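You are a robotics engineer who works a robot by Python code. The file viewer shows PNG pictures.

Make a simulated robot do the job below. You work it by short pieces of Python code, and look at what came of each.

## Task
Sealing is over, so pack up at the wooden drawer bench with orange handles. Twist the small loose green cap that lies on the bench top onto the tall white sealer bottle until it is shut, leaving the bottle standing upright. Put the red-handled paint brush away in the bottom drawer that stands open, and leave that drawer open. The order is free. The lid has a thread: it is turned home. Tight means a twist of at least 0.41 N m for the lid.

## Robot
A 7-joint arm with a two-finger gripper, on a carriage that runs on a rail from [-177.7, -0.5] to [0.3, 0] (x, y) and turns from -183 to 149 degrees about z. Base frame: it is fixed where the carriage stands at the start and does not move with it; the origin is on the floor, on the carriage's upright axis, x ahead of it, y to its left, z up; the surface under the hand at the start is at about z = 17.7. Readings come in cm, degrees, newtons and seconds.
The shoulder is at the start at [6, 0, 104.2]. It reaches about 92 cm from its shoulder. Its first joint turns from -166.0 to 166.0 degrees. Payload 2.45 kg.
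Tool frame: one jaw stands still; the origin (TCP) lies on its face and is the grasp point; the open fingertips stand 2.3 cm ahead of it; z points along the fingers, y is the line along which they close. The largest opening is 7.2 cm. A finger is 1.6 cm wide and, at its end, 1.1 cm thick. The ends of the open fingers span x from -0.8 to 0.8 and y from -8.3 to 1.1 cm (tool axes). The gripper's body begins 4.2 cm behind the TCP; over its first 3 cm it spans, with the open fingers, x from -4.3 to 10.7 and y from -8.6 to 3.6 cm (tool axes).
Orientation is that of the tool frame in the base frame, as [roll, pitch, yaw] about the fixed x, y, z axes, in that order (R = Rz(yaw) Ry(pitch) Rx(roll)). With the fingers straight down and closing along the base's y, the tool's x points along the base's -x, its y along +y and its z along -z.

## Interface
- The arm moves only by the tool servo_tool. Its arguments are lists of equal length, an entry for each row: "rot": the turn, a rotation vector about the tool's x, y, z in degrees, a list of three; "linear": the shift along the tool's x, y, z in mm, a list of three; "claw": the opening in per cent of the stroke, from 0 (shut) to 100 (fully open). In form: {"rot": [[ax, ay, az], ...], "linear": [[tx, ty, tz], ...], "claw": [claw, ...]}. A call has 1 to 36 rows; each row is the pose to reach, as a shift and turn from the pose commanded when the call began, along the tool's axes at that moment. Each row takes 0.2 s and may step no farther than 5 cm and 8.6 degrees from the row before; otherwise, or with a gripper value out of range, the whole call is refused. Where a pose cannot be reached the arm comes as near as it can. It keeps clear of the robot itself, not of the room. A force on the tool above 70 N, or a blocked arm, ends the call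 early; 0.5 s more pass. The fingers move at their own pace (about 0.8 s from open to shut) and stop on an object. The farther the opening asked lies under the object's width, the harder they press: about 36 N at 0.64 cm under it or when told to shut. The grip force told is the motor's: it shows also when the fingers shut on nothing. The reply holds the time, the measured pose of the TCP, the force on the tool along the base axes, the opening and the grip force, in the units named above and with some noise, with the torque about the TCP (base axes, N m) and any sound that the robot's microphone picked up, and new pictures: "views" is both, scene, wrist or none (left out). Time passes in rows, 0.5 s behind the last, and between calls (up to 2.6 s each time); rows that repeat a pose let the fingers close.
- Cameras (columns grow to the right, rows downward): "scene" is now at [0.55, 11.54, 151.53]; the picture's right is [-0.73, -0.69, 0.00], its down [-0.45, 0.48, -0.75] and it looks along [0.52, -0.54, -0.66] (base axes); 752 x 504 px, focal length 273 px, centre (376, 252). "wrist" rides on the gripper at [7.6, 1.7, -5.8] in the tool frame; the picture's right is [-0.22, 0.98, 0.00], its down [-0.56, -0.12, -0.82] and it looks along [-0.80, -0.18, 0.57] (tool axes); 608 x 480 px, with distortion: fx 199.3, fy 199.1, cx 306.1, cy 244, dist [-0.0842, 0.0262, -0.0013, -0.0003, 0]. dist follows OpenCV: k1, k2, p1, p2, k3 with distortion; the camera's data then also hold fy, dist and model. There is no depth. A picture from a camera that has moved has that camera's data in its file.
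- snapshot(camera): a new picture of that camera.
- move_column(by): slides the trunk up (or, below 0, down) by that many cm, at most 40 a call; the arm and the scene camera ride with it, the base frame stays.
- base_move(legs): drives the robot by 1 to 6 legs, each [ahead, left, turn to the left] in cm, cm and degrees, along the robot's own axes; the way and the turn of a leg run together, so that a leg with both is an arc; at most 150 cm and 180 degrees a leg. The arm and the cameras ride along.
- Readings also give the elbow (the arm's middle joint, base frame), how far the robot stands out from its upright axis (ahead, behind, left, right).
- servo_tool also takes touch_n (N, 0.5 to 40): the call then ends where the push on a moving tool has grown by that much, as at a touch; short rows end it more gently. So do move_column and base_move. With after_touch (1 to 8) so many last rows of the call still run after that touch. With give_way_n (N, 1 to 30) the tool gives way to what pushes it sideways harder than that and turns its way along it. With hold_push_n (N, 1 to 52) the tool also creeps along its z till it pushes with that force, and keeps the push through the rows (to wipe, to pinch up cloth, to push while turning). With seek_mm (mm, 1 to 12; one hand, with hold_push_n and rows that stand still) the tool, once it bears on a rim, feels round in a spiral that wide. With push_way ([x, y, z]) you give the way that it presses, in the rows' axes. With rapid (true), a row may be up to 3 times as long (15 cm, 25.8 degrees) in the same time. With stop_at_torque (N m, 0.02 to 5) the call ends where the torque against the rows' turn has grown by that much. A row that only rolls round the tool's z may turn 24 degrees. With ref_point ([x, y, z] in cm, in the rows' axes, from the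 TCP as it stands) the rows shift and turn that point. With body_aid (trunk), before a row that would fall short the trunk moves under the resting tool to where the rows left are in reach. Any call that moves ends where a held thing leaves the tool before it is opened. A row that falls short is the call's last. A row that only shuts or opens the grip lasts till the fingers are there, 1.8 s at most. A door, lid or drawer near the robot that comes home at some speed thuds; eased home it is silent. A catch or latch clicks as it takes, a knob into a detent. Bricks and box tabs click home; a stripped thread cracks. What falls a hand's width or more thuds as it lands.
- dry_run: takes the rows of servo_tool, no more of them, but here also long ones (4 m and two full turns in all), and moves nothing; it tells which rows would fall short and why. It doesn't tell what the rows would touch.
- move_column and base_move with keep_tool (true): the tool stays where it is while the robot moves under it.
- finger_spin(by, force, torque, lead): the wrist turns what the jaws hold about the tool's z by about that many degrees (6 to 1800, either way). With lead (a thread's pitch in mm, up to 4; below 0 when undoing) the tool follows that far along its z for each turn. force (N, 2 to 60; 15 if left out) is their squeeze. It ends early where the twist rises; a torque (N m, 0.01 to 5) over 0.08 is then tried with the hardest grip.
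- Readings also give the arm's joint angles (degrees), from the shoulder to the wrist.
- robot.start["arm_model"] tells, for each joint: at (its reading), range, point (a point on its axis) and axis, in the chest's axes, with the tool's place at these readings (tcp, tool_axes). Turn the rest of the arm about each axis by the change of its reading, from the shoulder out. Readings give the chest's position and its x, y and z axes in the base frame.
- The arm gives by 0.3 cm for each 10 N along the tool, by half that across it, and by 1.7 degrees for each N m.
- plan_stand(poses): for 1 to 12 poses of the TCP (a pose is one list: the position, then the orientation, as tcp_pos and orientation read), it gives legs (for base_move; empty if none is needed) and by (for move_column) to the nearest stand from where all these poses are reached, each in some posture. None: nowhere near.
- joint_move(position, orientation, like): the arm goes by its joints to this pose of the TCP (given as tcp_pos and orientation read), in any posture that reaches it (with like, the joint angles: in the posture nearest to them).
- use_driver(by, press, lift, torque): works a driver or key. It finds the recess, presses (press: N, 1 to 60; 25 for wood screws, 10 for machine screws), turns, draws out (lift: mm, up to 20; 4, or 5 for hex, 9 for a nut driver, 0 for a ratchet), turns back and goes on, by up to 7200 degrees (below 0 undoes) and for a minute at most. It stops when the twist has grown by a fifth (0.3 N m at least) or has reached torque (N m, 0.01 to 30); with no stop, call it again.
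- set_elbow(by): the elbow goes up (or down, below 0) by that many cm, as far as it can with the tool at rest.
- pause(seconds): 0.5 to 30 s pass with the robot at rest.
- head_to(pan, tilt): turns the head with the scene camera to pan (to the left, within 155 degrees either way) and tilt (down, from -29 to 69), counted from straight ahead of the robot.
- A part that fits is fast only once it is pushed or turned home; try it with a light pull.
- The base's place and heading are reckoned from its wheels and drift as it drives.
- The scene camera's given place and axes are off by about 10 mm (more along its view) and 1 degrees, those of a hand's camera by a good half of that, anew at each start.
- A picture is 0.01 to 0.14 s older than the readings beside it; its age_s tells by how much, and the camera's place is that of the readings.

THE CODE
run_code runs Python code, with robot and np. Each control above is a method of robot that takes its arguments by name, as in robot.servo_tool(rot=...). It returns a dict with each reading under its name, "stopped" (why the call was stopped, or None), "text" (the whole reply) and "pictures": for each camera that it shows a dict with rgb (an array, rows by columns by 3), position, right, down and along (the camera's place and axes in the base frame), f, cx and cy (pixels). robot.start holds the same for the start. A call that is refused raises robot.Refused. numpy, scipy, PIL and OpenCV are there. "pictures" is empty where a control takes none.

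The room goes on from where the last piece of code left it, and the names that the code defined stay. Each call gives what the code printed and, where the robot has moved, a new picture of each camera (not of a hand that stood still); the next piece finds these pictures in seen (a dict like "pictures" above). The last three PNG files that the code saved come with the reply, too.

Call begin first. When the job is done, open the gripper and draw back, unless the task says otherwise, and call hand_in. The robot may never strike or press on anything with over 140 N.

Request:
begin()

```text
The code runs in /workdir/runs/start0.
time: 0.0
tcp_pos: [9.59, -36.61, 128.6]
orientation: [-179.9, 0.0, -179.9]
ft_force: [-0.1, 0.3, 0.5]
moment: [0.01, 0.0, -0.01]
opening: 7.22
grip_force: 0.0
joint angles: [91.2, 0.5, 6.8, 92.9, -33.0, 104.8, -117.3]
elbow: [6.4, -4.2, 145.14]
trunk travel left (down, up): [-52.5, 6.5]
robot x, y, heading: [0.12, 0.28, 0.1]
stands out: [21.8, 198.8, 21.8, 45.2]
chest position: [-0.08, -0.0, 104.22]
chest axes: [[1.0, 0.0, 0.0], [0.0, 1.0, 0.0], [0.0, 0.0, 1.0]]
head pan, tilt: [-46.5, 41.4]
at 0 s; pictures: scene, wrist
```

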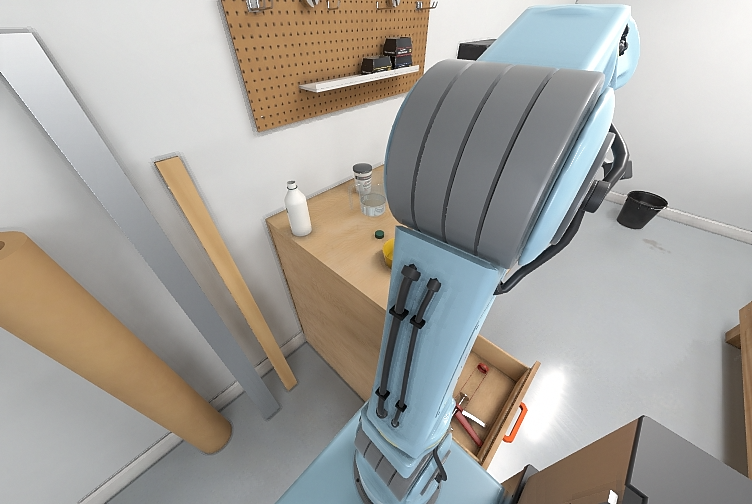

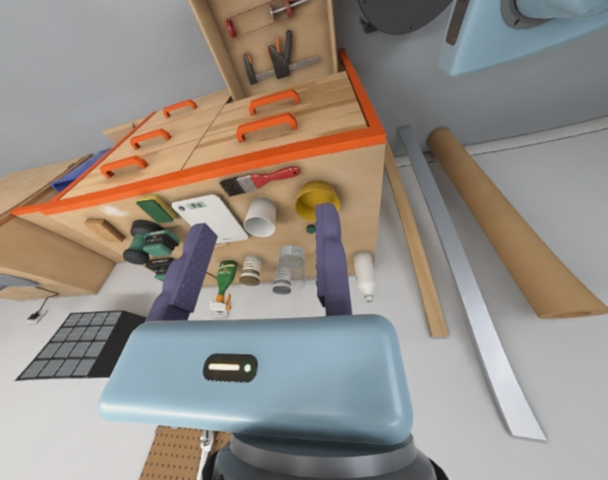

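```python
import json
s=robot.start
for k,v in s.items():
    if k=='pictures':
        for c,p in v.items():
            print(c,{kk:vv for kk,vv in p.items() if kk!='rgb'})
    else: print(k,v)
from PIL import Image
def save(p,name,box=None,z=2):
    im=Image.fromarray(p['rgb'])
    if box: im=im.crop(box)
    im=im.resize((int(im.width*z),int(im.height*z)),Image.LANCZOS); im.save(name)
save(s['pictures']['scene'],'a.png',(240,130,560,504),3)
save(s['pictures']['wrist'],'b.png',(0,0,420,330),3)
```

```text
stopped None
text time: 0.0
tcp_pos: [9.59, -36.61, 128.6]
orientation: [-179.9, 0.0, -179.9]
ft_force: [-0.1, 0.3, 0.5]
moment: [0.01, 0.0, -0.01]
opening: 7.22
grip_force: 0.0
joint angles: [91.2, 0.5, 6.8, 92.9, -33.0, 104.8, -117.3]
elbow: [6.4, -4.2, 145.14]
trunk travel left (down, up): [-52.5, 6.5]
robot x, y, heading: [0.12, 0.28, 0.1]
stands out: [21.8, 198.8, 21.8, 45.2]
chest position: [-0.08, -0.0, 104.22]
chest axes: [[1.0, 0.0, 0.0], [0.0, 1.0, 0.0], [0.0, 0.0, 1.0]]
head pan, tilt: [-46.5, 41.4]
time 0.0
tcp_pos [9.59, -36.61, 128.6]
orientation [-179.9, 0.0, -179.9]
ft_force [-0.1, 0.3, 0.5]
moment [0.01, 0.0, -0.01]
opening 7.22
grip_force 0.0
joint angles [91.2, 0.5, 6.8, 92.9, -33.0, 104.8, -117.3]
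elbow [6.4, -4.2, 145.14]
trunk travel left (down, up) [-52.5, 6.5]
robot x, y, heading [0.12, 0.28, 0.1]
stands out [21.8, 198.8, 21.8, 45.2]
chest position [-0.08, -0.0, 104.22]
chest axes [[1.0, 0.0, 0.0], [0.0, 1.0, 0.0], [0.0, 0.0, 1.0]]
head pan, tilt [-46.5, 41.4]
scene {'position': array([  0.55,  11.54, 151.53]), 'right': array([-0.7258, -0.6879,  0.    ]), 'down': array([-0.4548,  0.4799, -0.7502]), 'along': array([ 0.5161, -0.5445, -0.6612]), 'f': 272.8, 'cx': 376.0, 'cy': 252.0, 'age_s': 0.035}
wrist {'position': array([  1.99, -34.88, 134.35]), 'right': array([ 0.218 ,  0.976 , -0.0014]), 'down': array([ 0.5588, -0.1236,  0.82  ]), 'along': array([ 0.8002, -0.1795, -0.5724]), 'f': 199.3, 'cx': 306.1, 'cy': 244.0, 'fy': 199.1, 'dist': array([-0.0842,  0.0262, -0.0013, -0.0003,  0.    ]), 'model': 'radial', 'age_s': 0.043}
arm_model {'at': [91.19, 0.47, 6.82, 92.85, -33.0, 104.81, -117.34], 'range': [[-164.0, 164.0], [-84.0, 118.0], [-147.0, 147.0], [2.0, 147.0], [-164.0, 164.0], [-164.0, 164.0], [-172.0, 172.0]], 'point': [[6.0, 0.0, -16.84], [6.0, 0.0, 0.0], [6.0, -0.1, 12.18], [6.37, -4.14, 40.56], [7.4, -14.67, 43.78], [9.56, -36.56, 42.5], [9.57, -36.57, 35.5]], 'axis': [[0.0, 0.0, -1.0], [0.9998, -0.0207, 0.0], [-0.0002, -0.0082, 1.0], [0.9952, 0.0981, 0.001], [0.098, -0.9935, -0.0579], [0.7695, -0.3985, -0.4991], [0.0011, -0.0006, -1.0]], 'slides': [False, False, False, False, False, False, False], 'tcp': [9.58, -36.57, 24.34], 'tool_axes': [[-1.0, 0.0007, -0.0011], [0.0007, 1.0, -0.0006], [0.0011, -0.0006, -1.0]]}
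at 0 s; pictures: a.png, b.png
```

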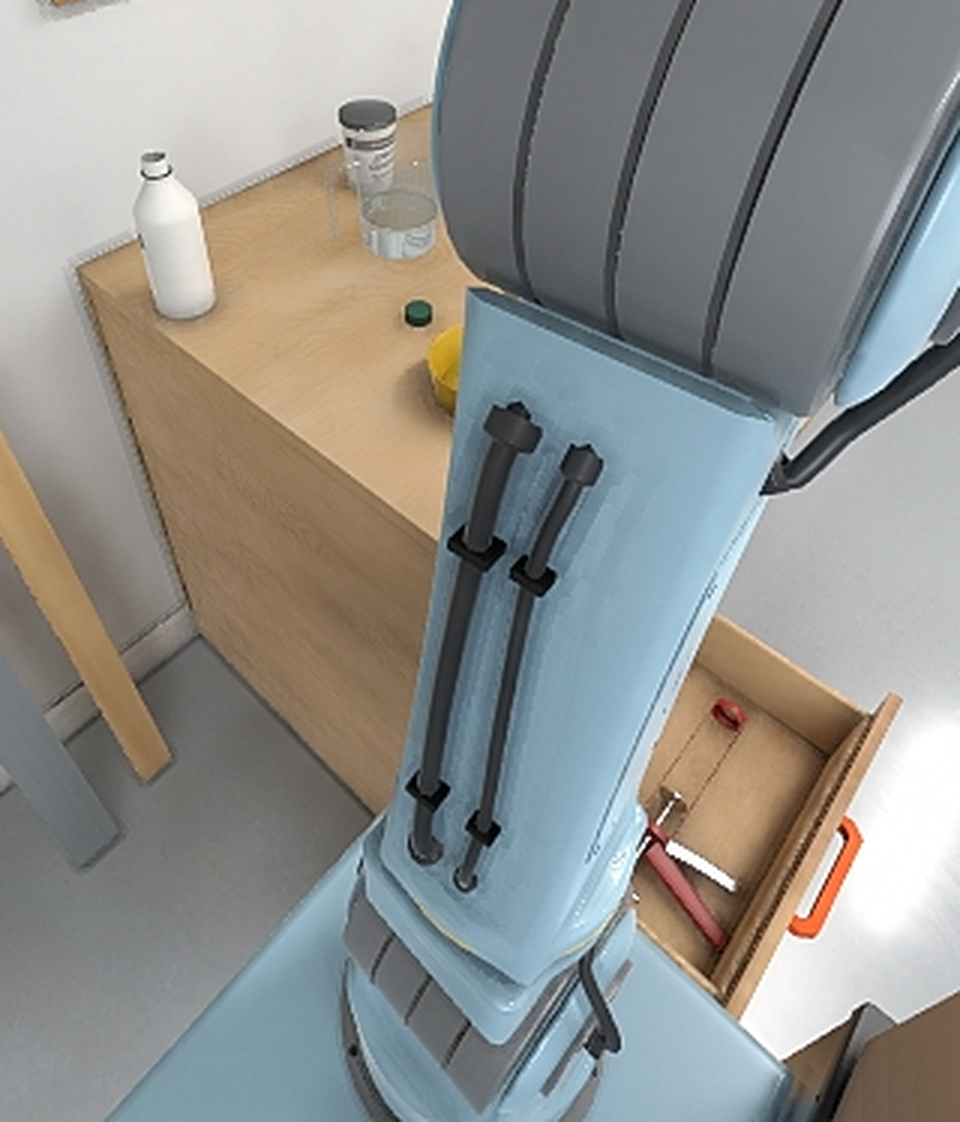

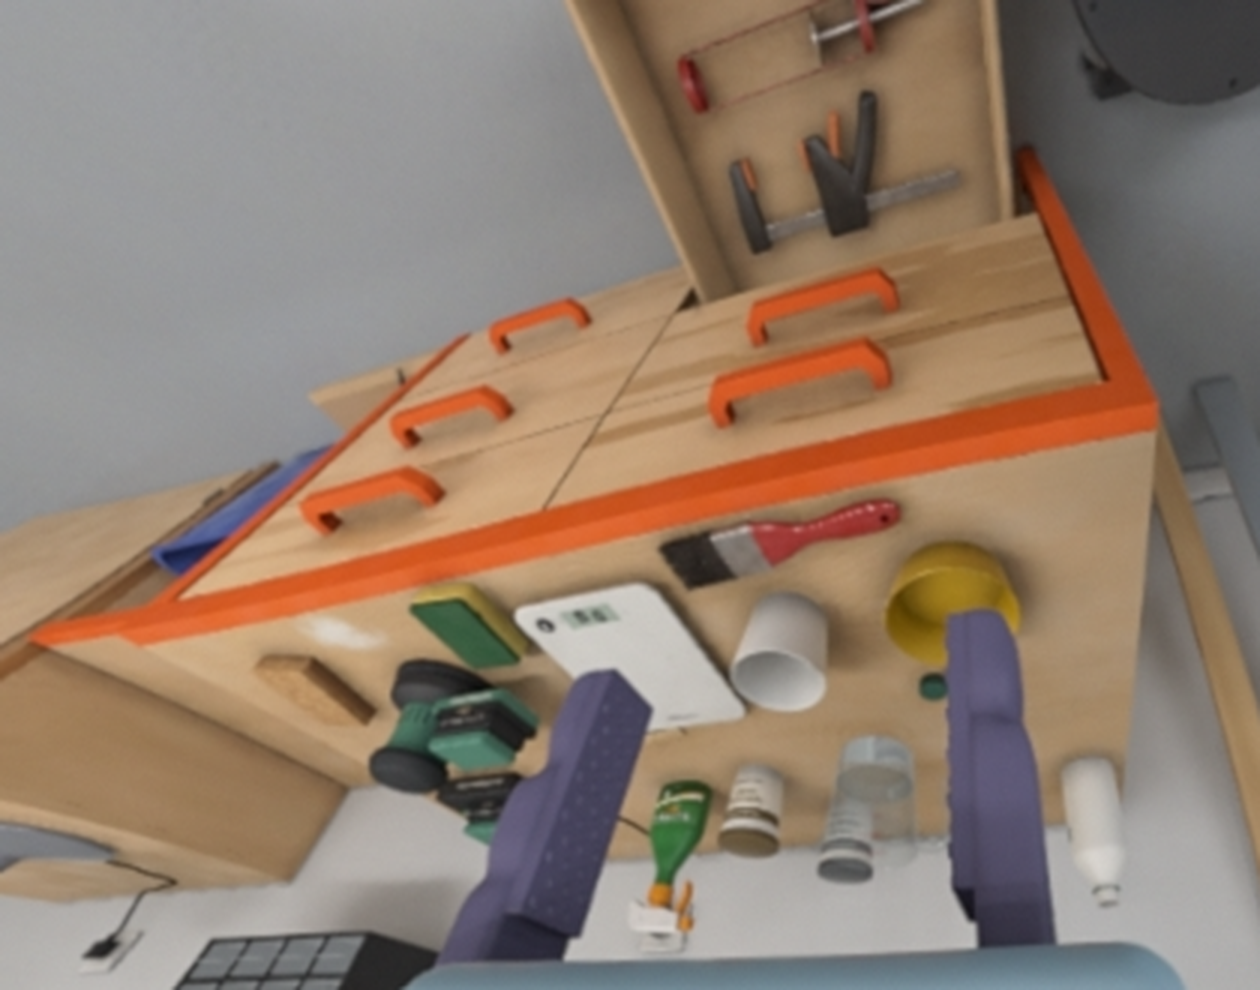

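```python
import cv2
from scipy.spatial.transform import Rotation as Rot
np.set_printoptions(precision=2,suppress=True,linewidth=150)
def ray(p,u,v):
    if 'dist' in p:
        K=np.array([[p['f'],0,p['cx']],[0,p['fy'],p['cy']],[0,0,1]])
        x,y=cv2.undistortPointsIter(np.array([[[u,v]]],float),K,np.array(p['dist']),None,None,(3,100,1e-9))[0,0]
    else:
        x=(u-p['cx'])/p['f'];y=(v-p['cy'])/p['f']
    d=x*np.array(p['right'])+y*np.array(p['down'])+np.array(p['along'])
    return np.array(p['position'],float),d/np.linalg.norm(d)
def proj(p,X):
    X=np.atleast_2d(np.array(X,float))-p['position']
    c=np.stack([X@p['right'],X@p['down'],X@p['along']],1)
    if 'dist' in p:
        K=np.array([[p['f'],0,p['cx']],[0,p['fy'],p['cy']],[0,0,1]])
        return cv2.projectPoints(c,np.zeros(3),np.zeros(3),K,np.array(p['dist']))[0][:,0]
    return c[:,:2]/c[:,2:]*p['f']+[p['cx'],p['cy']]
def onz(p,u,v,z):
    o,d=ray(p,u,v); return o+d*(z-o[2])/d[2]
def tri(*obs):
    A=np.zeros((3,3));b=np.zeros(3);R=[]
    for p,u,v in obs:
        o,d=ray(p,u,v);M=np.eye(3)-np.outer(d,d);A+=M;b+=M@o;R.append((o,M))
    X=np.linalg.solve(A,b)
    return X,np.array([np.linalg.norm(M@(X-o)) for o,M in R])
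S0=s['pictures']['scene'];W0=s['pictures']['wrist']
print('cap',tri((S0,379.5,234.5),(W0,311,229)))
print('bottle top',tri((S0,291.3,182.3),(W0,369,299)))
print('corner back',tri((S0,266,218.5),(W0,376,274)))
print('caulk end',tri((S0,483.3,368.3),(W0,231,28)))
for n,(u,v) in dict(corner=(385.5,143),left=(48,215),bh=(300,171),bb=(225,188),bowl=(317,202)).items(): print(n,onz(W0,u,v,88))
```

```text
cap (array([ 51.92, -44.44,  92.82]), array([0.04, 0.04]))
bottle top (array([ 75.31, -27.95, 110.23]), array([0.34, 0.34]))
corner back (array([ 88.17, -21.53,  94.09]), array([0.2, 0.2]))
caulk end (array([  5.83, -64.44,  29.49]), array([0.71, 0.71]))
corner [ 29.64 -21.62  88.  ]
left [  29.53 -135.45   88.  ]
bh [ 33.03 -43.55  88.  ]
bb [ 33.59 -66.41  88.  ]
bowl [ 45.1  -41.08  88.  ]
at 0 s; pictures: none, as the robot has not moved
```

```python
def Rof(o): return Rot.from_euler('xyz',o,degrees=True)
last=dict(s)
def upd(r):
    global last
    last=r; return r
def show(r,full=False):
    if full: print(r['text']); return
    print('t',r['time'],'pos',r['tcp_pos'],'ori',r['orientation'],'F',r['ft_force'],'M',r['moment'],'open',r['opening'],'grip',r['grip_force'],'stop',r['stopped'])
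    print('   J',r['joint angles'],'elbow',r['elbow'])
    for l in r['text'].split('\n'):
        if not l.startswith(('time','tcp_pos','orientation','ft_force','moment','opening','grip_force','joint angles','elbow','trunk travel','robot x','stands out','chest','head pan')): print('   >>',l)
claw=100
def rows_to(pos,R=None,step=3.0,astep=6.0,cur=None,minrows=1):
    cur=cur or last
    p0=np.array(cur['tcp_pos']);R0=Rof(cur['orientation'])
    if R is None: R=R0
    d=R0.inv().apply(np.array(pos,float)-p0)*10
    rv=(R0.inv()*R).as_rotvec(degrees=True)
    n=int(max(minrows,np.ceil(np.linalg.norm(d)/10/step),np.ceil(np.linalg.norm(rv)/astep)))
    f=np.arange(1,n+1)/n
    return [list(map(float,rv*k)) for k in f],[list(map(float,d*k)) for k in f]
def goto(pos,R=None,c=None,step=3.0,astep=6.0,views='none',quiet=False,**kw):
    global claw
    if c is not None: claw=c
    while True:
        rot,lin=rows_to(pos,R,step,astep)
        more=len(rot)>36
        rot=rot[:36];lin=lin[:36]
        r=upd(robot.servo_tool(rot=rot,linear=lin,claw=[claw]*len(rot),views=views if not more else 'none',**kw))
        if r['stopped'] or not more: break
    if not quiet: show(r)
    return r
def dry(pos,R=None):
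    rot,lin=rows_to(pos,R,5,8)
    r=robot.dry_run(rot=rot,linear=lin,claw=[claw]*len(rot)); print(r['text']); return r
DOWN=Rot.from_matrix(np.array([[-1,0,0],[0,1,0],[0,0,-1.]]))
def down(yaw=0,tilt=0):
    # yaw about base z ; tilt>0: fingers point toward own +forward (base +x at yaw 0)
    return Rot.from_euler('z',yaw,degrees=True)*Rot.from_euler('y',-tilt,degrees=True)*DOWN
def snap(c):
    r=robot.snapshot(camera=c); return r['pictures'][c]
r=upd(robot.move_column(by=6));show(r,True)
dry([45,-38,130],down())
```

```text
time: 1.3
tcp_pos: [9.6, -36.55, 134.41]
orientation: [-179.9, 0.0, -179.9]
ft_force: [0.1, 0.1, -0.4]
moment: [-0.01, 0.02, -0.04]
opening: 7.22
grip_force: 0.1
joint angles: [91.0, 0.5, 6.7, 93.0, -33.0, 104.7, -117.3]
elbow: [6.35, -4.01, 150.66]
trunk travel left (down, up): [-58.5, 0.5]
robot x, y, heading: [0.12, 0.28, 0.1]
stands out: [21.8, 198.8, 21.8, 45.2]
chest position: [-0.15, -0.15, 110.04]
chest axes: [[1.0, 0.0, 0.0], [0.0, 1.0, 0.0], [0.0, 0.0, 1.0]]
head pan, tilt: [-46.5, 41.4]
every row is in reach
at 1 s; pictures: scene, wrist
```

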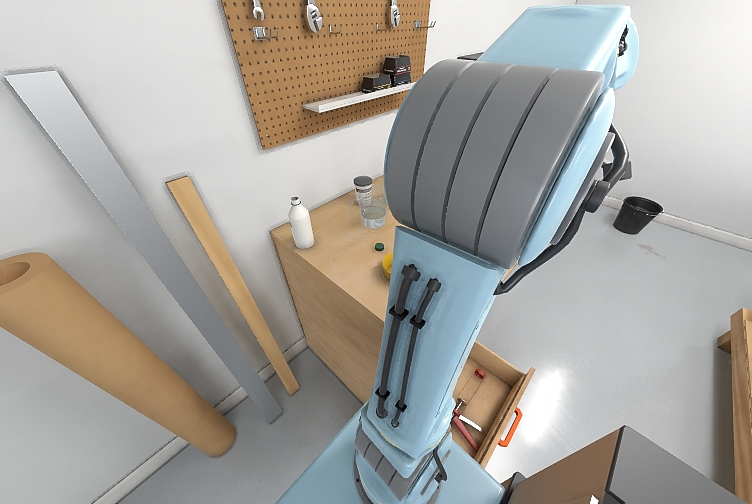

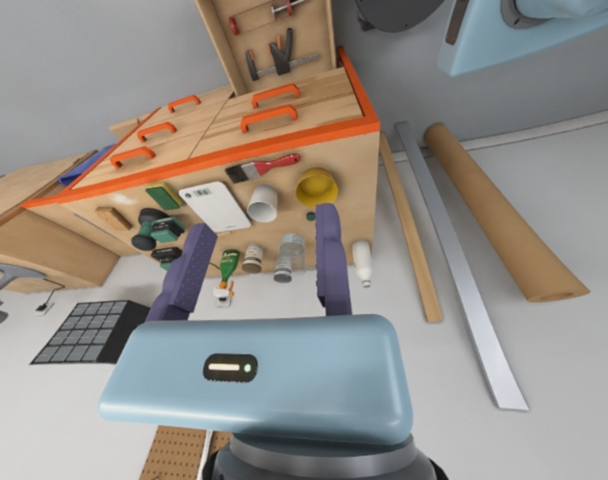

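```python
W1=seen['wrist'];S1=seen['scene']
r=goto([45,-38,128],down(),views='both')
W2=r['pictures']['wrist'];S2=r['pictures']['scene']
save(W2,'a.png',None,2)
```

```text
t 4.5 pos [45.11, -38.07, 128.22] ori [-179.9, -0.1, 180.0] F [0.0, -0.3, 0.2] M [0.0, 0.01, 0.02] open 7.22 grip 0.1 stop None
   J [56.3, 28.2, 20.6, 66.3, -42.9, 105.4, -70.7] elbow [19.35, -17.85, 144.3]
   >> joints allow a turn about the tool's z of: [330.0, -110.0]
at 5 s; pictures: scene, wrist, a.png
```

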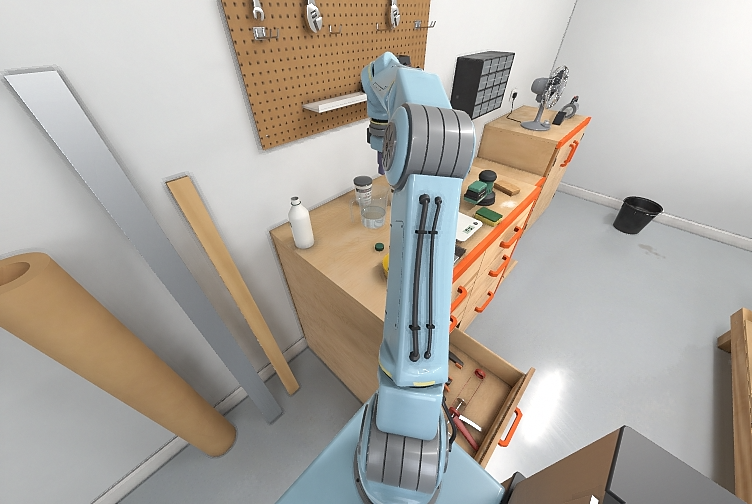

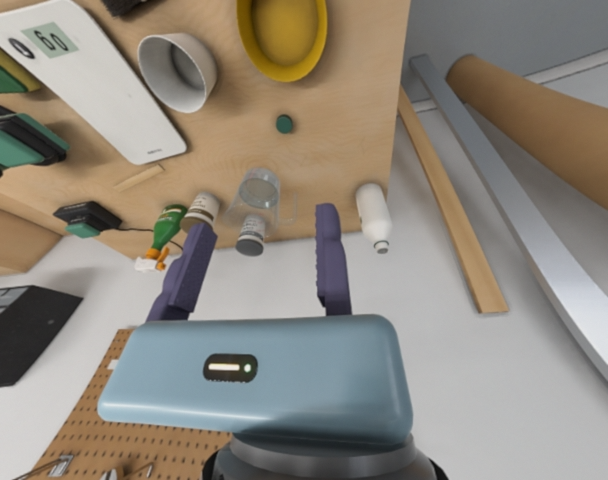

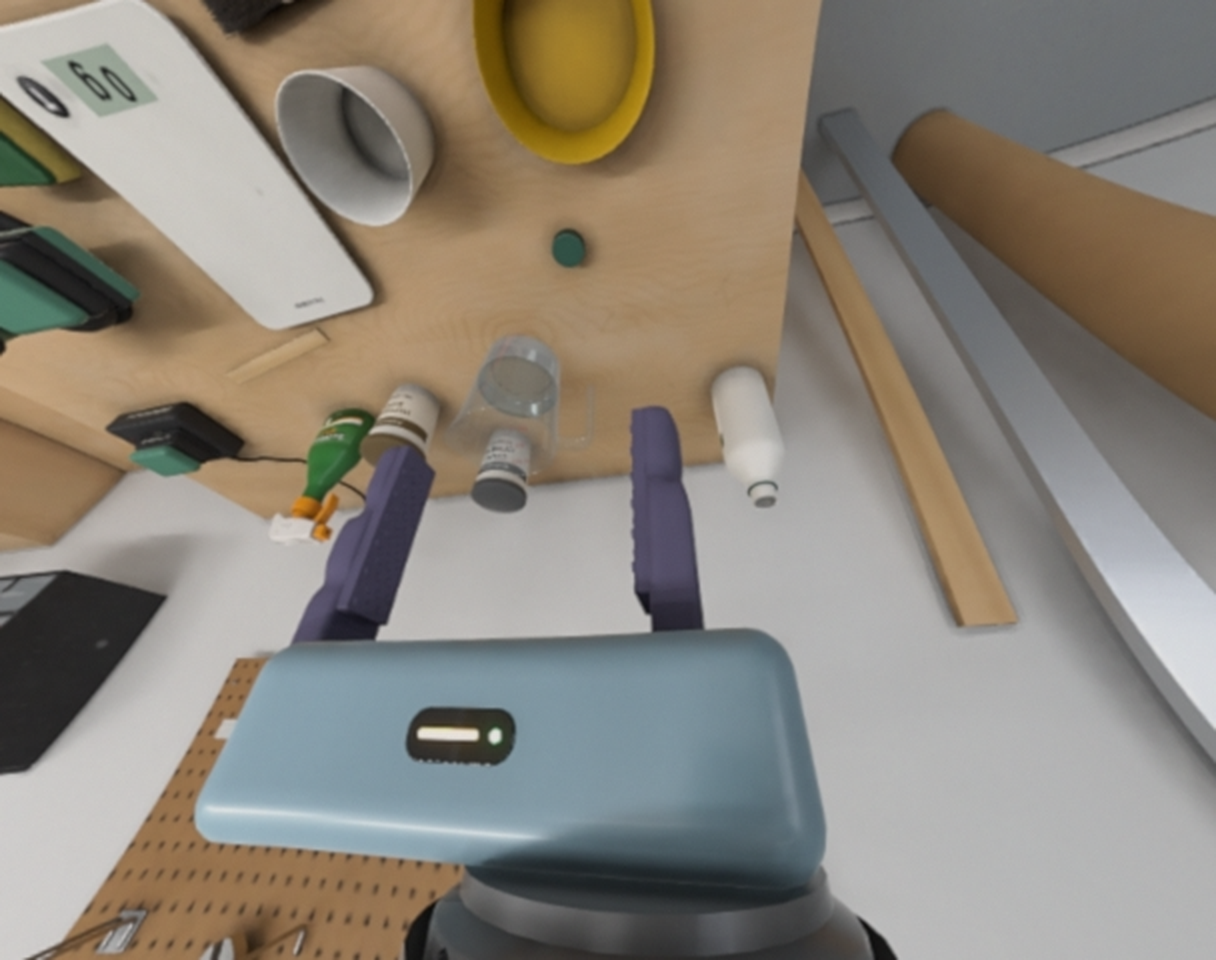

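```python
print('cap',tri((W1,311,216),(W2,284.3,125),(S2,379.5,246)))
print('bottle top',tri((W1,366.3,286),(W2,382,250.5),(S2,295.5,198.5)))
print('bottle top w',tri((W1,366.3,286),(W2,382,250.5)))
print('plank top',tri((W1,441,320),(W2,508,311)),tri((W1,427,322),(W2,480,313)))
print('peg corner',tri((S2,263,150),(S0,257,132)))
save(S2,'a.png',(240,60,460,290),5)
save(W2,'b.png',(230,90,430,280),5)
```

```text
cap (array([ 53.26, -44.91,  92.28]), array([0.46, 0.82, 0.72]))
bottle top (array([ 75.5 , -28.24, 110.67]), array([0.09, 0.22, 0.17]))
bottle top w (array([ 76.91, -28.03, 110.06]), array([0., 0.]))
plank top (array([ 91.81,   0.15, 121.73]), array([0.09, 0.09])) (array([ 94.31,  -4.5 , 121.34]), array([0.11, 0.11]))
peg corner (array([ 92.39, -29.15, 122.07]), array([0.16, 0.16]))
at 5 s; pictures: a.png, b.png
```

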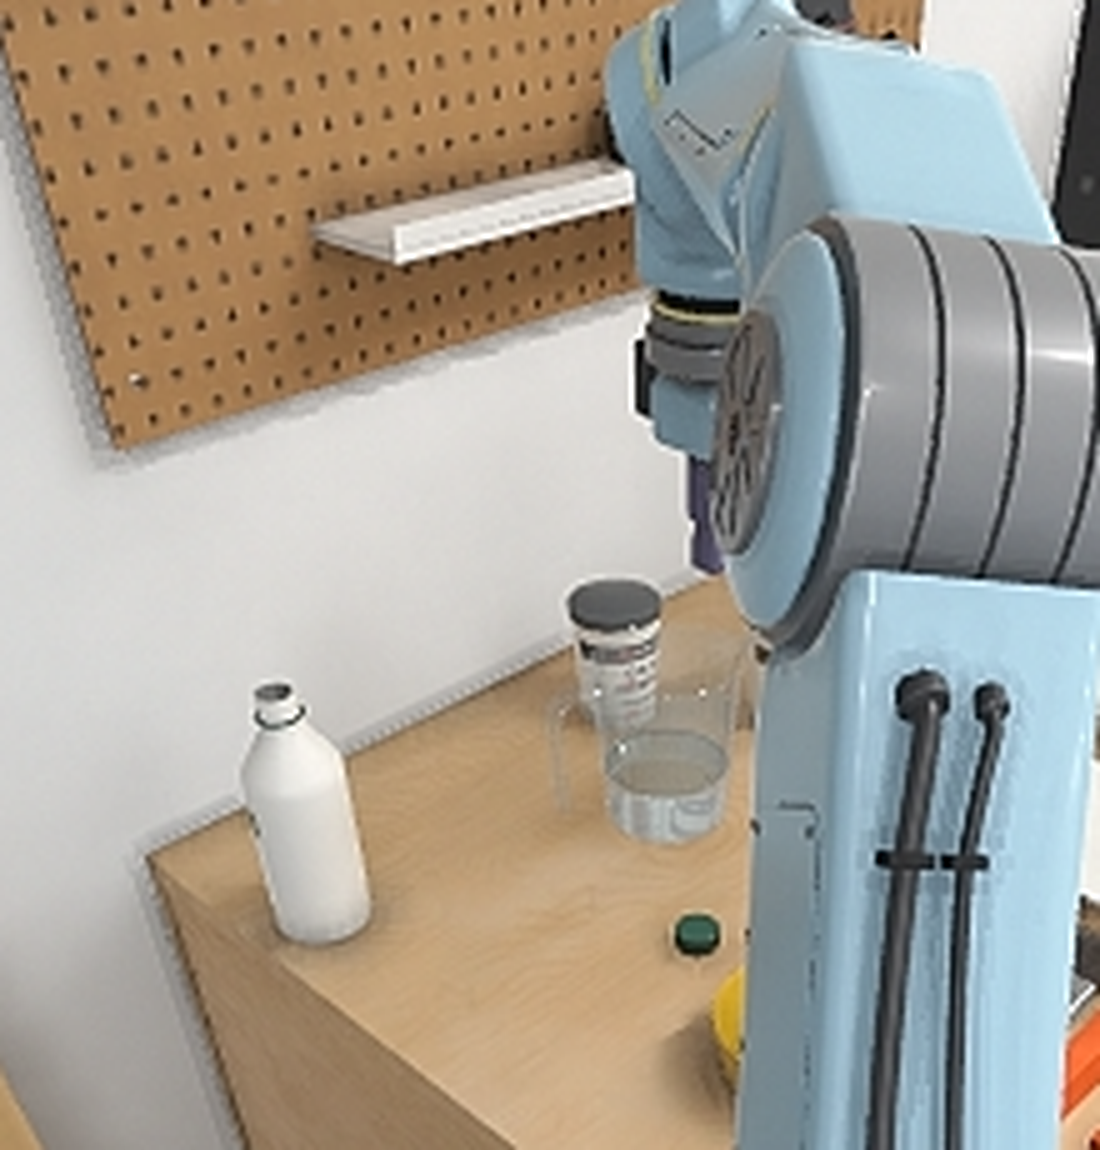

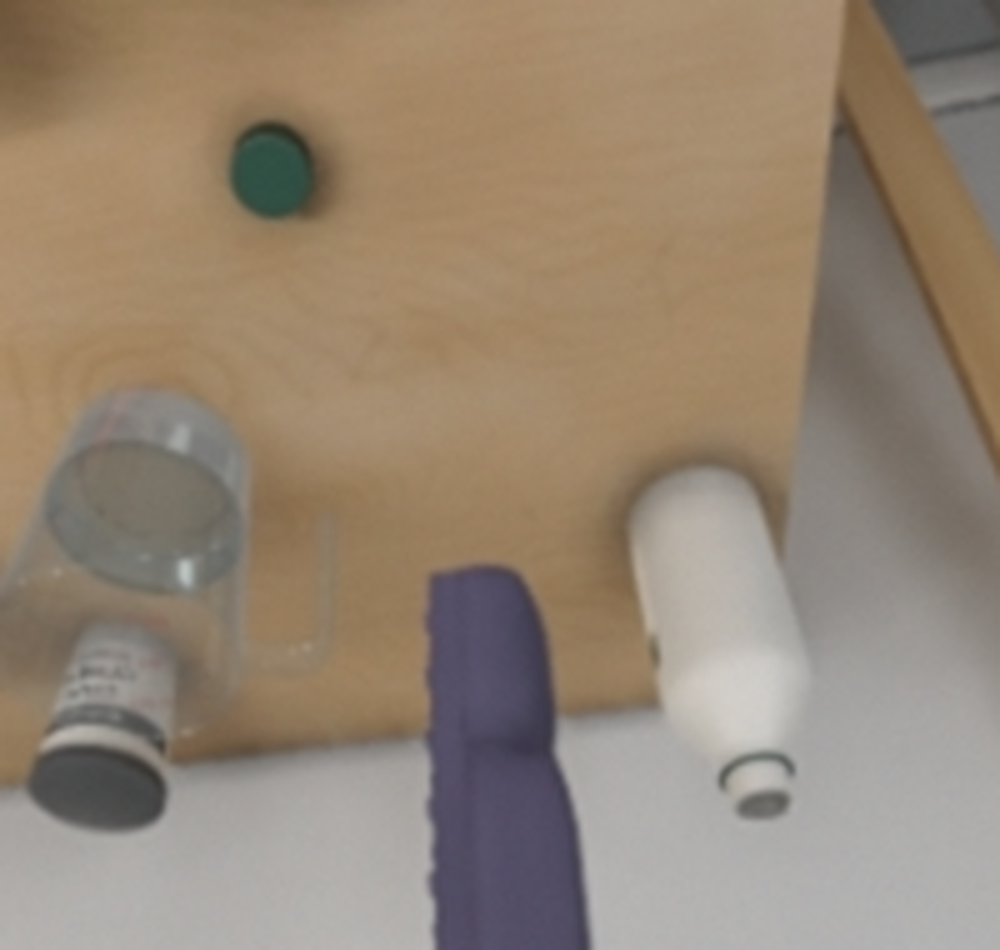

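```python
V=[]
def view(pos,R):
    goto(pos,R,quiet=True)
    r=upd(robot.pause(seconds=0.5))
    rr=robot.snapshot(camera='wrist')
    p=rr['pictures']['wrist']
    V.append(dict(p=p,pos=np.array(r['tcp_pos']),ori=np.array(r['orientation'])))
    print(len(V)-1,r['tcp_pos'],r['orientation'],r['joint angles'])
    return p
view([50,-38,118],down(0))
view([60,-34,122],down(0,-15))
view([55,-34,120],down(45,0))
view([55,-34,120],down(-45,0))
view([66,-30,122],down(0,-20))
print(robot.snapshot(camera='wrist').keys())
def mont(ps,name,cols=3,z=1):
    ims=[p['rgb'] if isinstance(p,dict) else p for p in ps]
    while len(ims)%cols: ims.append(np.zeros_like(ims[0]))
    im=np.vstack([np.hstack(ims[i:i+cols]) for i in range(0,len(ims),cols)])
    im=Image.fromarray(im); im.resize((int(im.width*z),int(im.height*z)),Image.LANCZOS).save(name)
mont([v['p'] for v in V],'a.png')
```

```text
0 [49.9, -38.06, 118.01] [-179.9, 0.0, -179.9] [53.5, 35.6, 22.3, 72.2, -39.4, 88.9, -57.6]
1 [59.57, -34.13, 121.82] [179.7, -14.2, 179.5] [30.1, 60.5, -3.2, 13.9, -78.8, 163.6, -107.3]
2 [54.94, -34.01, 119.94] [-179.9, -0.1, -134.5] [46.4, 37.6, 22.4, 64.9, -42.8, 95.7, -100.2]
3 [54.94, -33.97, 119.98] [-180.0, 0.2, 135.0] [36.2, 36.1, 2.8, 65.1, -30.0, 94.0, -16.8]
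4 [61.63, -31.55, 121.25] [-178.0, -12.2, 161.9] [28.1, 61.6, -3.7, 12.1, -74.7, 163.0, -86.1]
dict_keys(['stopped', 'text', 'taken', 'pictures'])
at 18 s; pictures: scene, wrist, a.png
```

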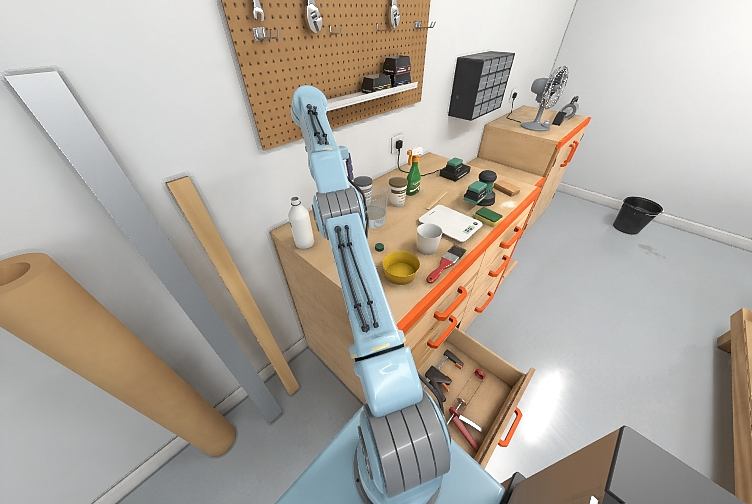

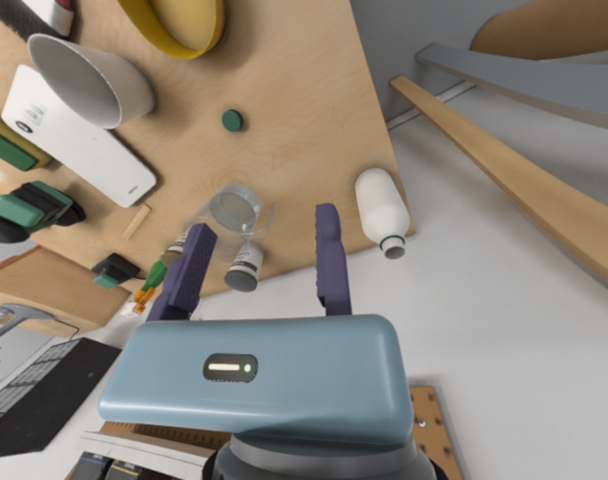

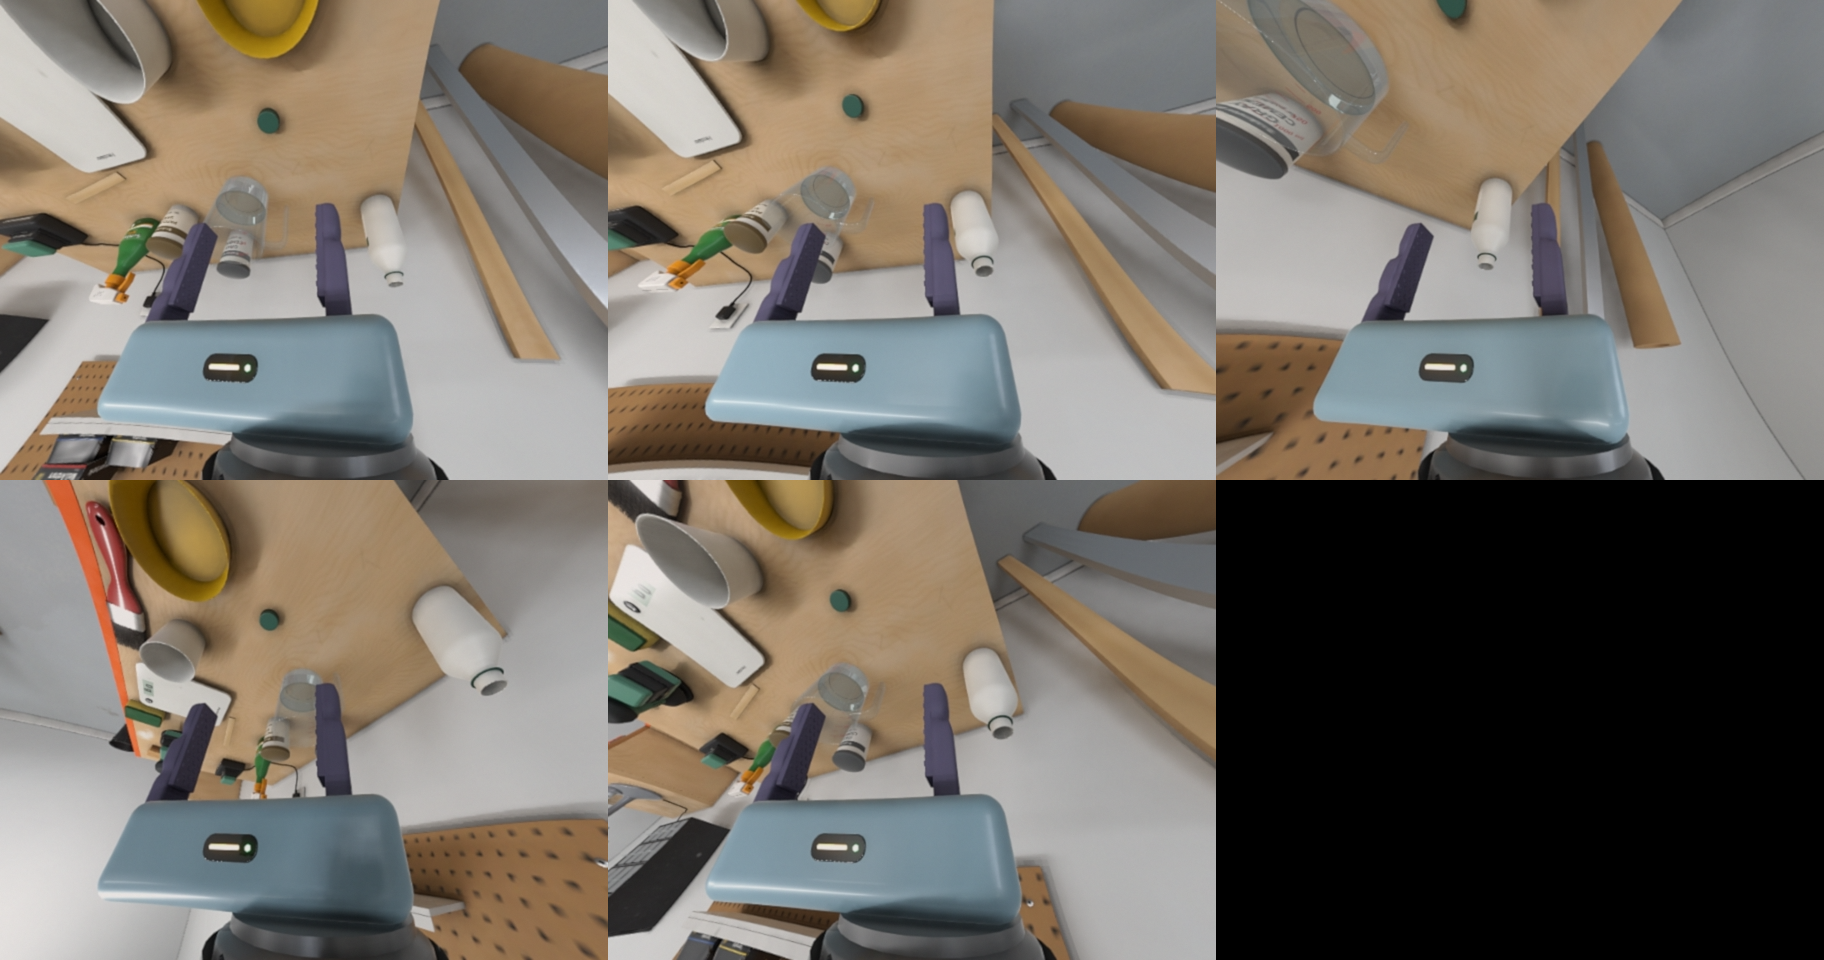

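```python
S3=seen['scene']
for x in (76,72,68):
    print(x,robot.plan_stand(poses=[[x,-28,112,180,0,180]])['text'])
view([52,-33,116],down(-20,0))
view([52,-40,113],down(-60,0))
view([48,-32,116],down(-90,0))
view([48,-32,118],down(-30,-20))
view([50,-40,114],down(20,-15))
view([56,-30,115],down(0,15))
mont([v['p'] for v in V[5:]],'a.png')
```

```text
76 legs: None
by: None
72 legs: None
by: None
68 legs: None
by: None
5 [51.88, -32.86, 115.64] [179.8, 0.1, 160.1] [43.4, 32.8, 12.5, 79.8, -29.9, 80.6, -33.3]
6 [52.14, -40.01, 113.18] [179.9, -0.1, 120.0] [42.1, 40.6, 1.9, 68.8, -25.4, 83.8, -4.4]
7 [47.86, -32.05, 116.09] [-179.9, 0.4, 90.1] [33.7, 27.2, -5.3, 88.4, -18.9, 75.9, 29.0]
8 [48.25, -31.9, 118.06] [179.9, -20.1, 149.8] [41.2, 36.3, 8.3, 70.7, -43.8, 114.5, -40.6]
9 [49.8, -40.2, 113.88] [179.9, -14.7, -160.1] [46.1, 42.3, 14.5, 66.6, -51.7, 98.1, -79.4]
10 [56.12, -29.93, 115.11] [179.8, 14.8, -179.9] [49.9, 32.0, 25.4, 85.9, -23.6, 60.7, -42.0]
at 33 s; pictures: scene, wrist, a.png
```

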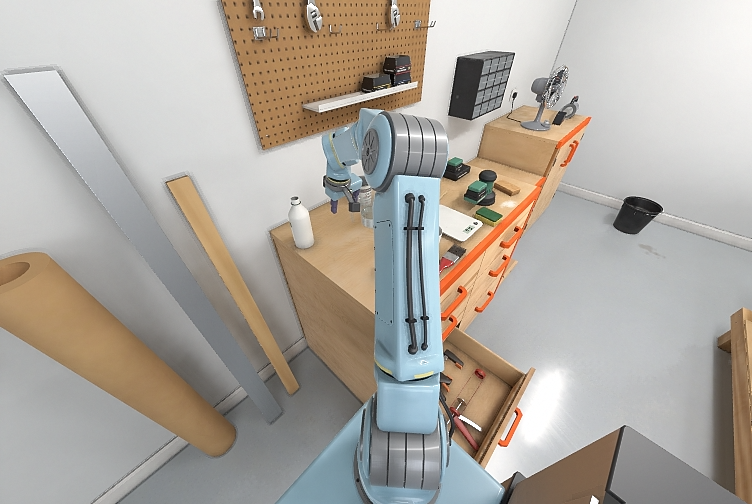

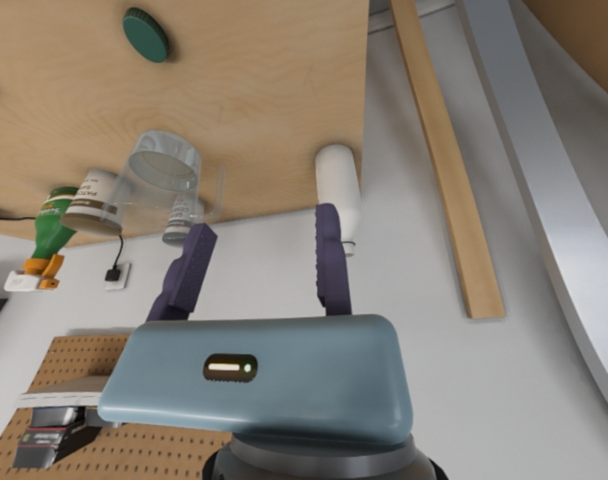

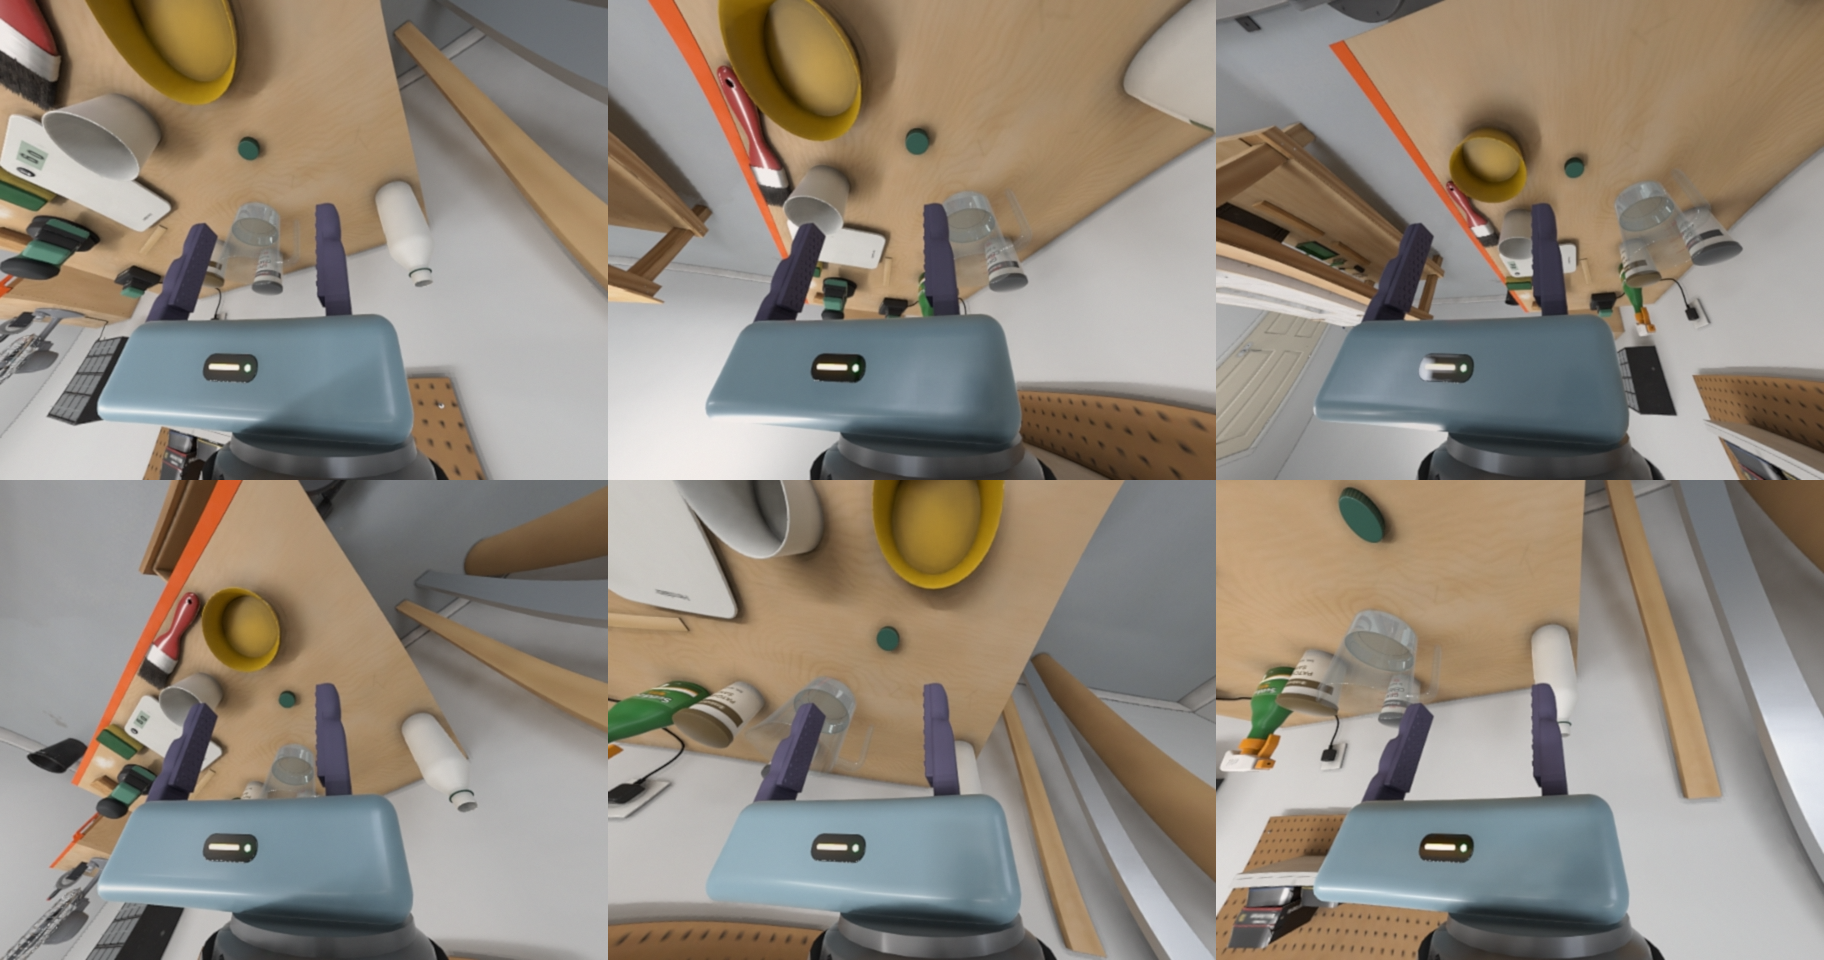

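```python
from scipy.optimize import least_squares
P=[v['p'] for v in V]+[W2,W1,W0]
# gripper mask
gm=np.full((480,608),255,np.uint8)
cv2.fillPoly(gm,[np.array([(190,215),(225,222),(200,312),(310,310),(310,198),(345,198),(358,308),(400,312),(420,430),(455,480),(195,480),(200,435),(90,420),(125,320),(140,315),(165,260)])],0)
sift=cv2.SIFT_create(contrastThreshold=0.01)
FE=[]
for p in P:
    g=cv2.cvtColor(p['rgb'],cv2.COLOR_RGB2GRAY);g=cv2.resize(g,None,fx=2,fy=2,interpolation=cv2.INTER_CUBIC)
    k,d=sift.detectAndCompute(g,cv2.resize(gm,None,fx=2,fy=2))
    FE.append(((np.array([q.pt for q in k])-0.5)/2,d))
print([len(f[0]) for f in FE])
def und(p,uv):
    K=np.array([[p['f'],0,p['cx']],[0,p['fy'],p['cy']],[0,0,1]])
    x=cv2.undistortPointsIter(np.array(uv,float).reshape(-1,1,2),K,np.array(p['dist']),None,None,(3,100,1e-9))[:,0]
    x=np.c_[x,np.ones(len(x))];return x/np.linalg.norm(x,axis=1)[:,None]
def camR(p): 
    M=np.stack([p['right'],p['down'],p['along']],1);u,_,vt=np.linalg.svd(M);return u@vt
M_=[]
bf=cv2.BFMatcher()
for i in range(len(P)):
    for j in range(i+1,len(P)):
        m=[a for a,b in bf.knnMatch(FE[i][1],FE[j][1],k=2) if a.distance<0.75*b.distance]
        if not m: continue
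        a=und(P[i],FE[i][0][[q.queryIdx for q in m]]);b=und(P[j],FE[j][0][[q.trainIdx for q in m]])
        M_.append((i,j,a,b))
def epi(x,MM):
    dR=Rot.from_rotvec(x[:3],degrees=True).as_matrix();out=[]
    for i,j,a,b in MM:
        Ri=camR(P[i]);Rj=camR(P[j])
        t=(P[j]['position']+Rj@x[3:6])-(P[i]['position']+Ri@x[3:6]);t/=np.linalg.norm(t)
        A=a@(Ri@dR).T;B=b@(Rj@dR).T
        na=np.cross(t,A);nb=np.cross(t,B)
        out.append(200*np.sum(na*B,1)/np.sqrt(np.sum(na**2,1)+np.sum(nb**2,1)))
    return out
e=epi(np.zeros(6),M_)
M2=[(i,j,a[abs(q)<4],b[abs(q)<4]) for (i,j,a,b),q in zip(M_,e) if (abs(q)<4).sum()>4]
print(sum(len(m[2]) for m in M_),sum(len(m[2]) for m in M2),len(M2))
f=lambda x:np.concatenate(epi(x,M2))
sol=least_squares(f,np.zeros(6),loss='cauchy',f_scale=0.5)
print(sol.x,np.median(abs(f(np.zeros(6)))),np.median(abs(f(sol.x))))
print(np.sqrt(np.diag(np.linalg.inv(sol.jac.T@sol.jac)))*0.5)
```

```text
[824, 711, 727, 835, 895, 1215, 796, 1440, 911, 623, 956, 958, 1655, 1644]
4981 2272 72
[-0.29 -0.69 -0.67 -0.33 -0.3  -1.25] 0.8919248752020761 0.35790330218531885
[0.05 0.05 0.04 0.03 0.07 0.04]
at 33 s; pictures: none, as the robot has not moved
```

```python
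CAL=sol.x.copy()
def fix(p,x=None):
    x=CAL if x is None else x
    R=camR(p);R2=R@Rot.from_rotvec(x[:3],degrees=True).as_matrix()
    q=dict(p);q['position']=np.array(p['position'])+R@x[3:6];q['right'],q['down'],q['along']=R2.T
    return q
def tool2base(v,X): return Rof(v['ori']).apply(X)+v['pos']
from PIL import ImageDraw
def overlay(p,sets,name,box,z):
    im=Image.fromarray(p['rgb']).crop(box);im=im.resize((im.width*z,im.height*z),Image.BICUBIC);d=ImageDraw.Draw(im)
    for uv,col in sets:
        for u,v in uv:
            a=(u+0.5-box[0])*z;b=(v+0.5-box[1])*z
            d.ellipse((a-2,b-2,a+2,b+2),fill=col)
    if name: im.save(name)
    return np.array(im)
tips=np.array([[x,y,2.3] for x in(-.8,.8) for y in (0,1.1,-7.2,-8.3)]+[[.8,0,z] for z in (1,0,-1,-2)]+[[.8,-7.2,z] for z in (1,0,-1,-2)])
v=V[0]
overlay(v['p'],[(proj(v['p'],tool2base(v,tips)),'red'),(proj(fix(v['p']),tool2base(v,tips)),'lime')],'a.png',(140,180,380,330),5)
# crops of the bottle mouth and the cap
cr=[]
for i,p in enumerate(P[:12]):
    for X in ([53.3,-44.9,92.3],[76,-28,110.3]):
        u,w=proj(fix(p),X)[0]
        u=int(round(u));w=int(round(w))
        cr.append(overlay(p,[(proj(fix(p),X),'red')],None,(u-25,w-25,u+25,w+25),5))
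mont(cr,'b.png',6)
```

```text
at 33 s; pictures: a.png, b.png
```

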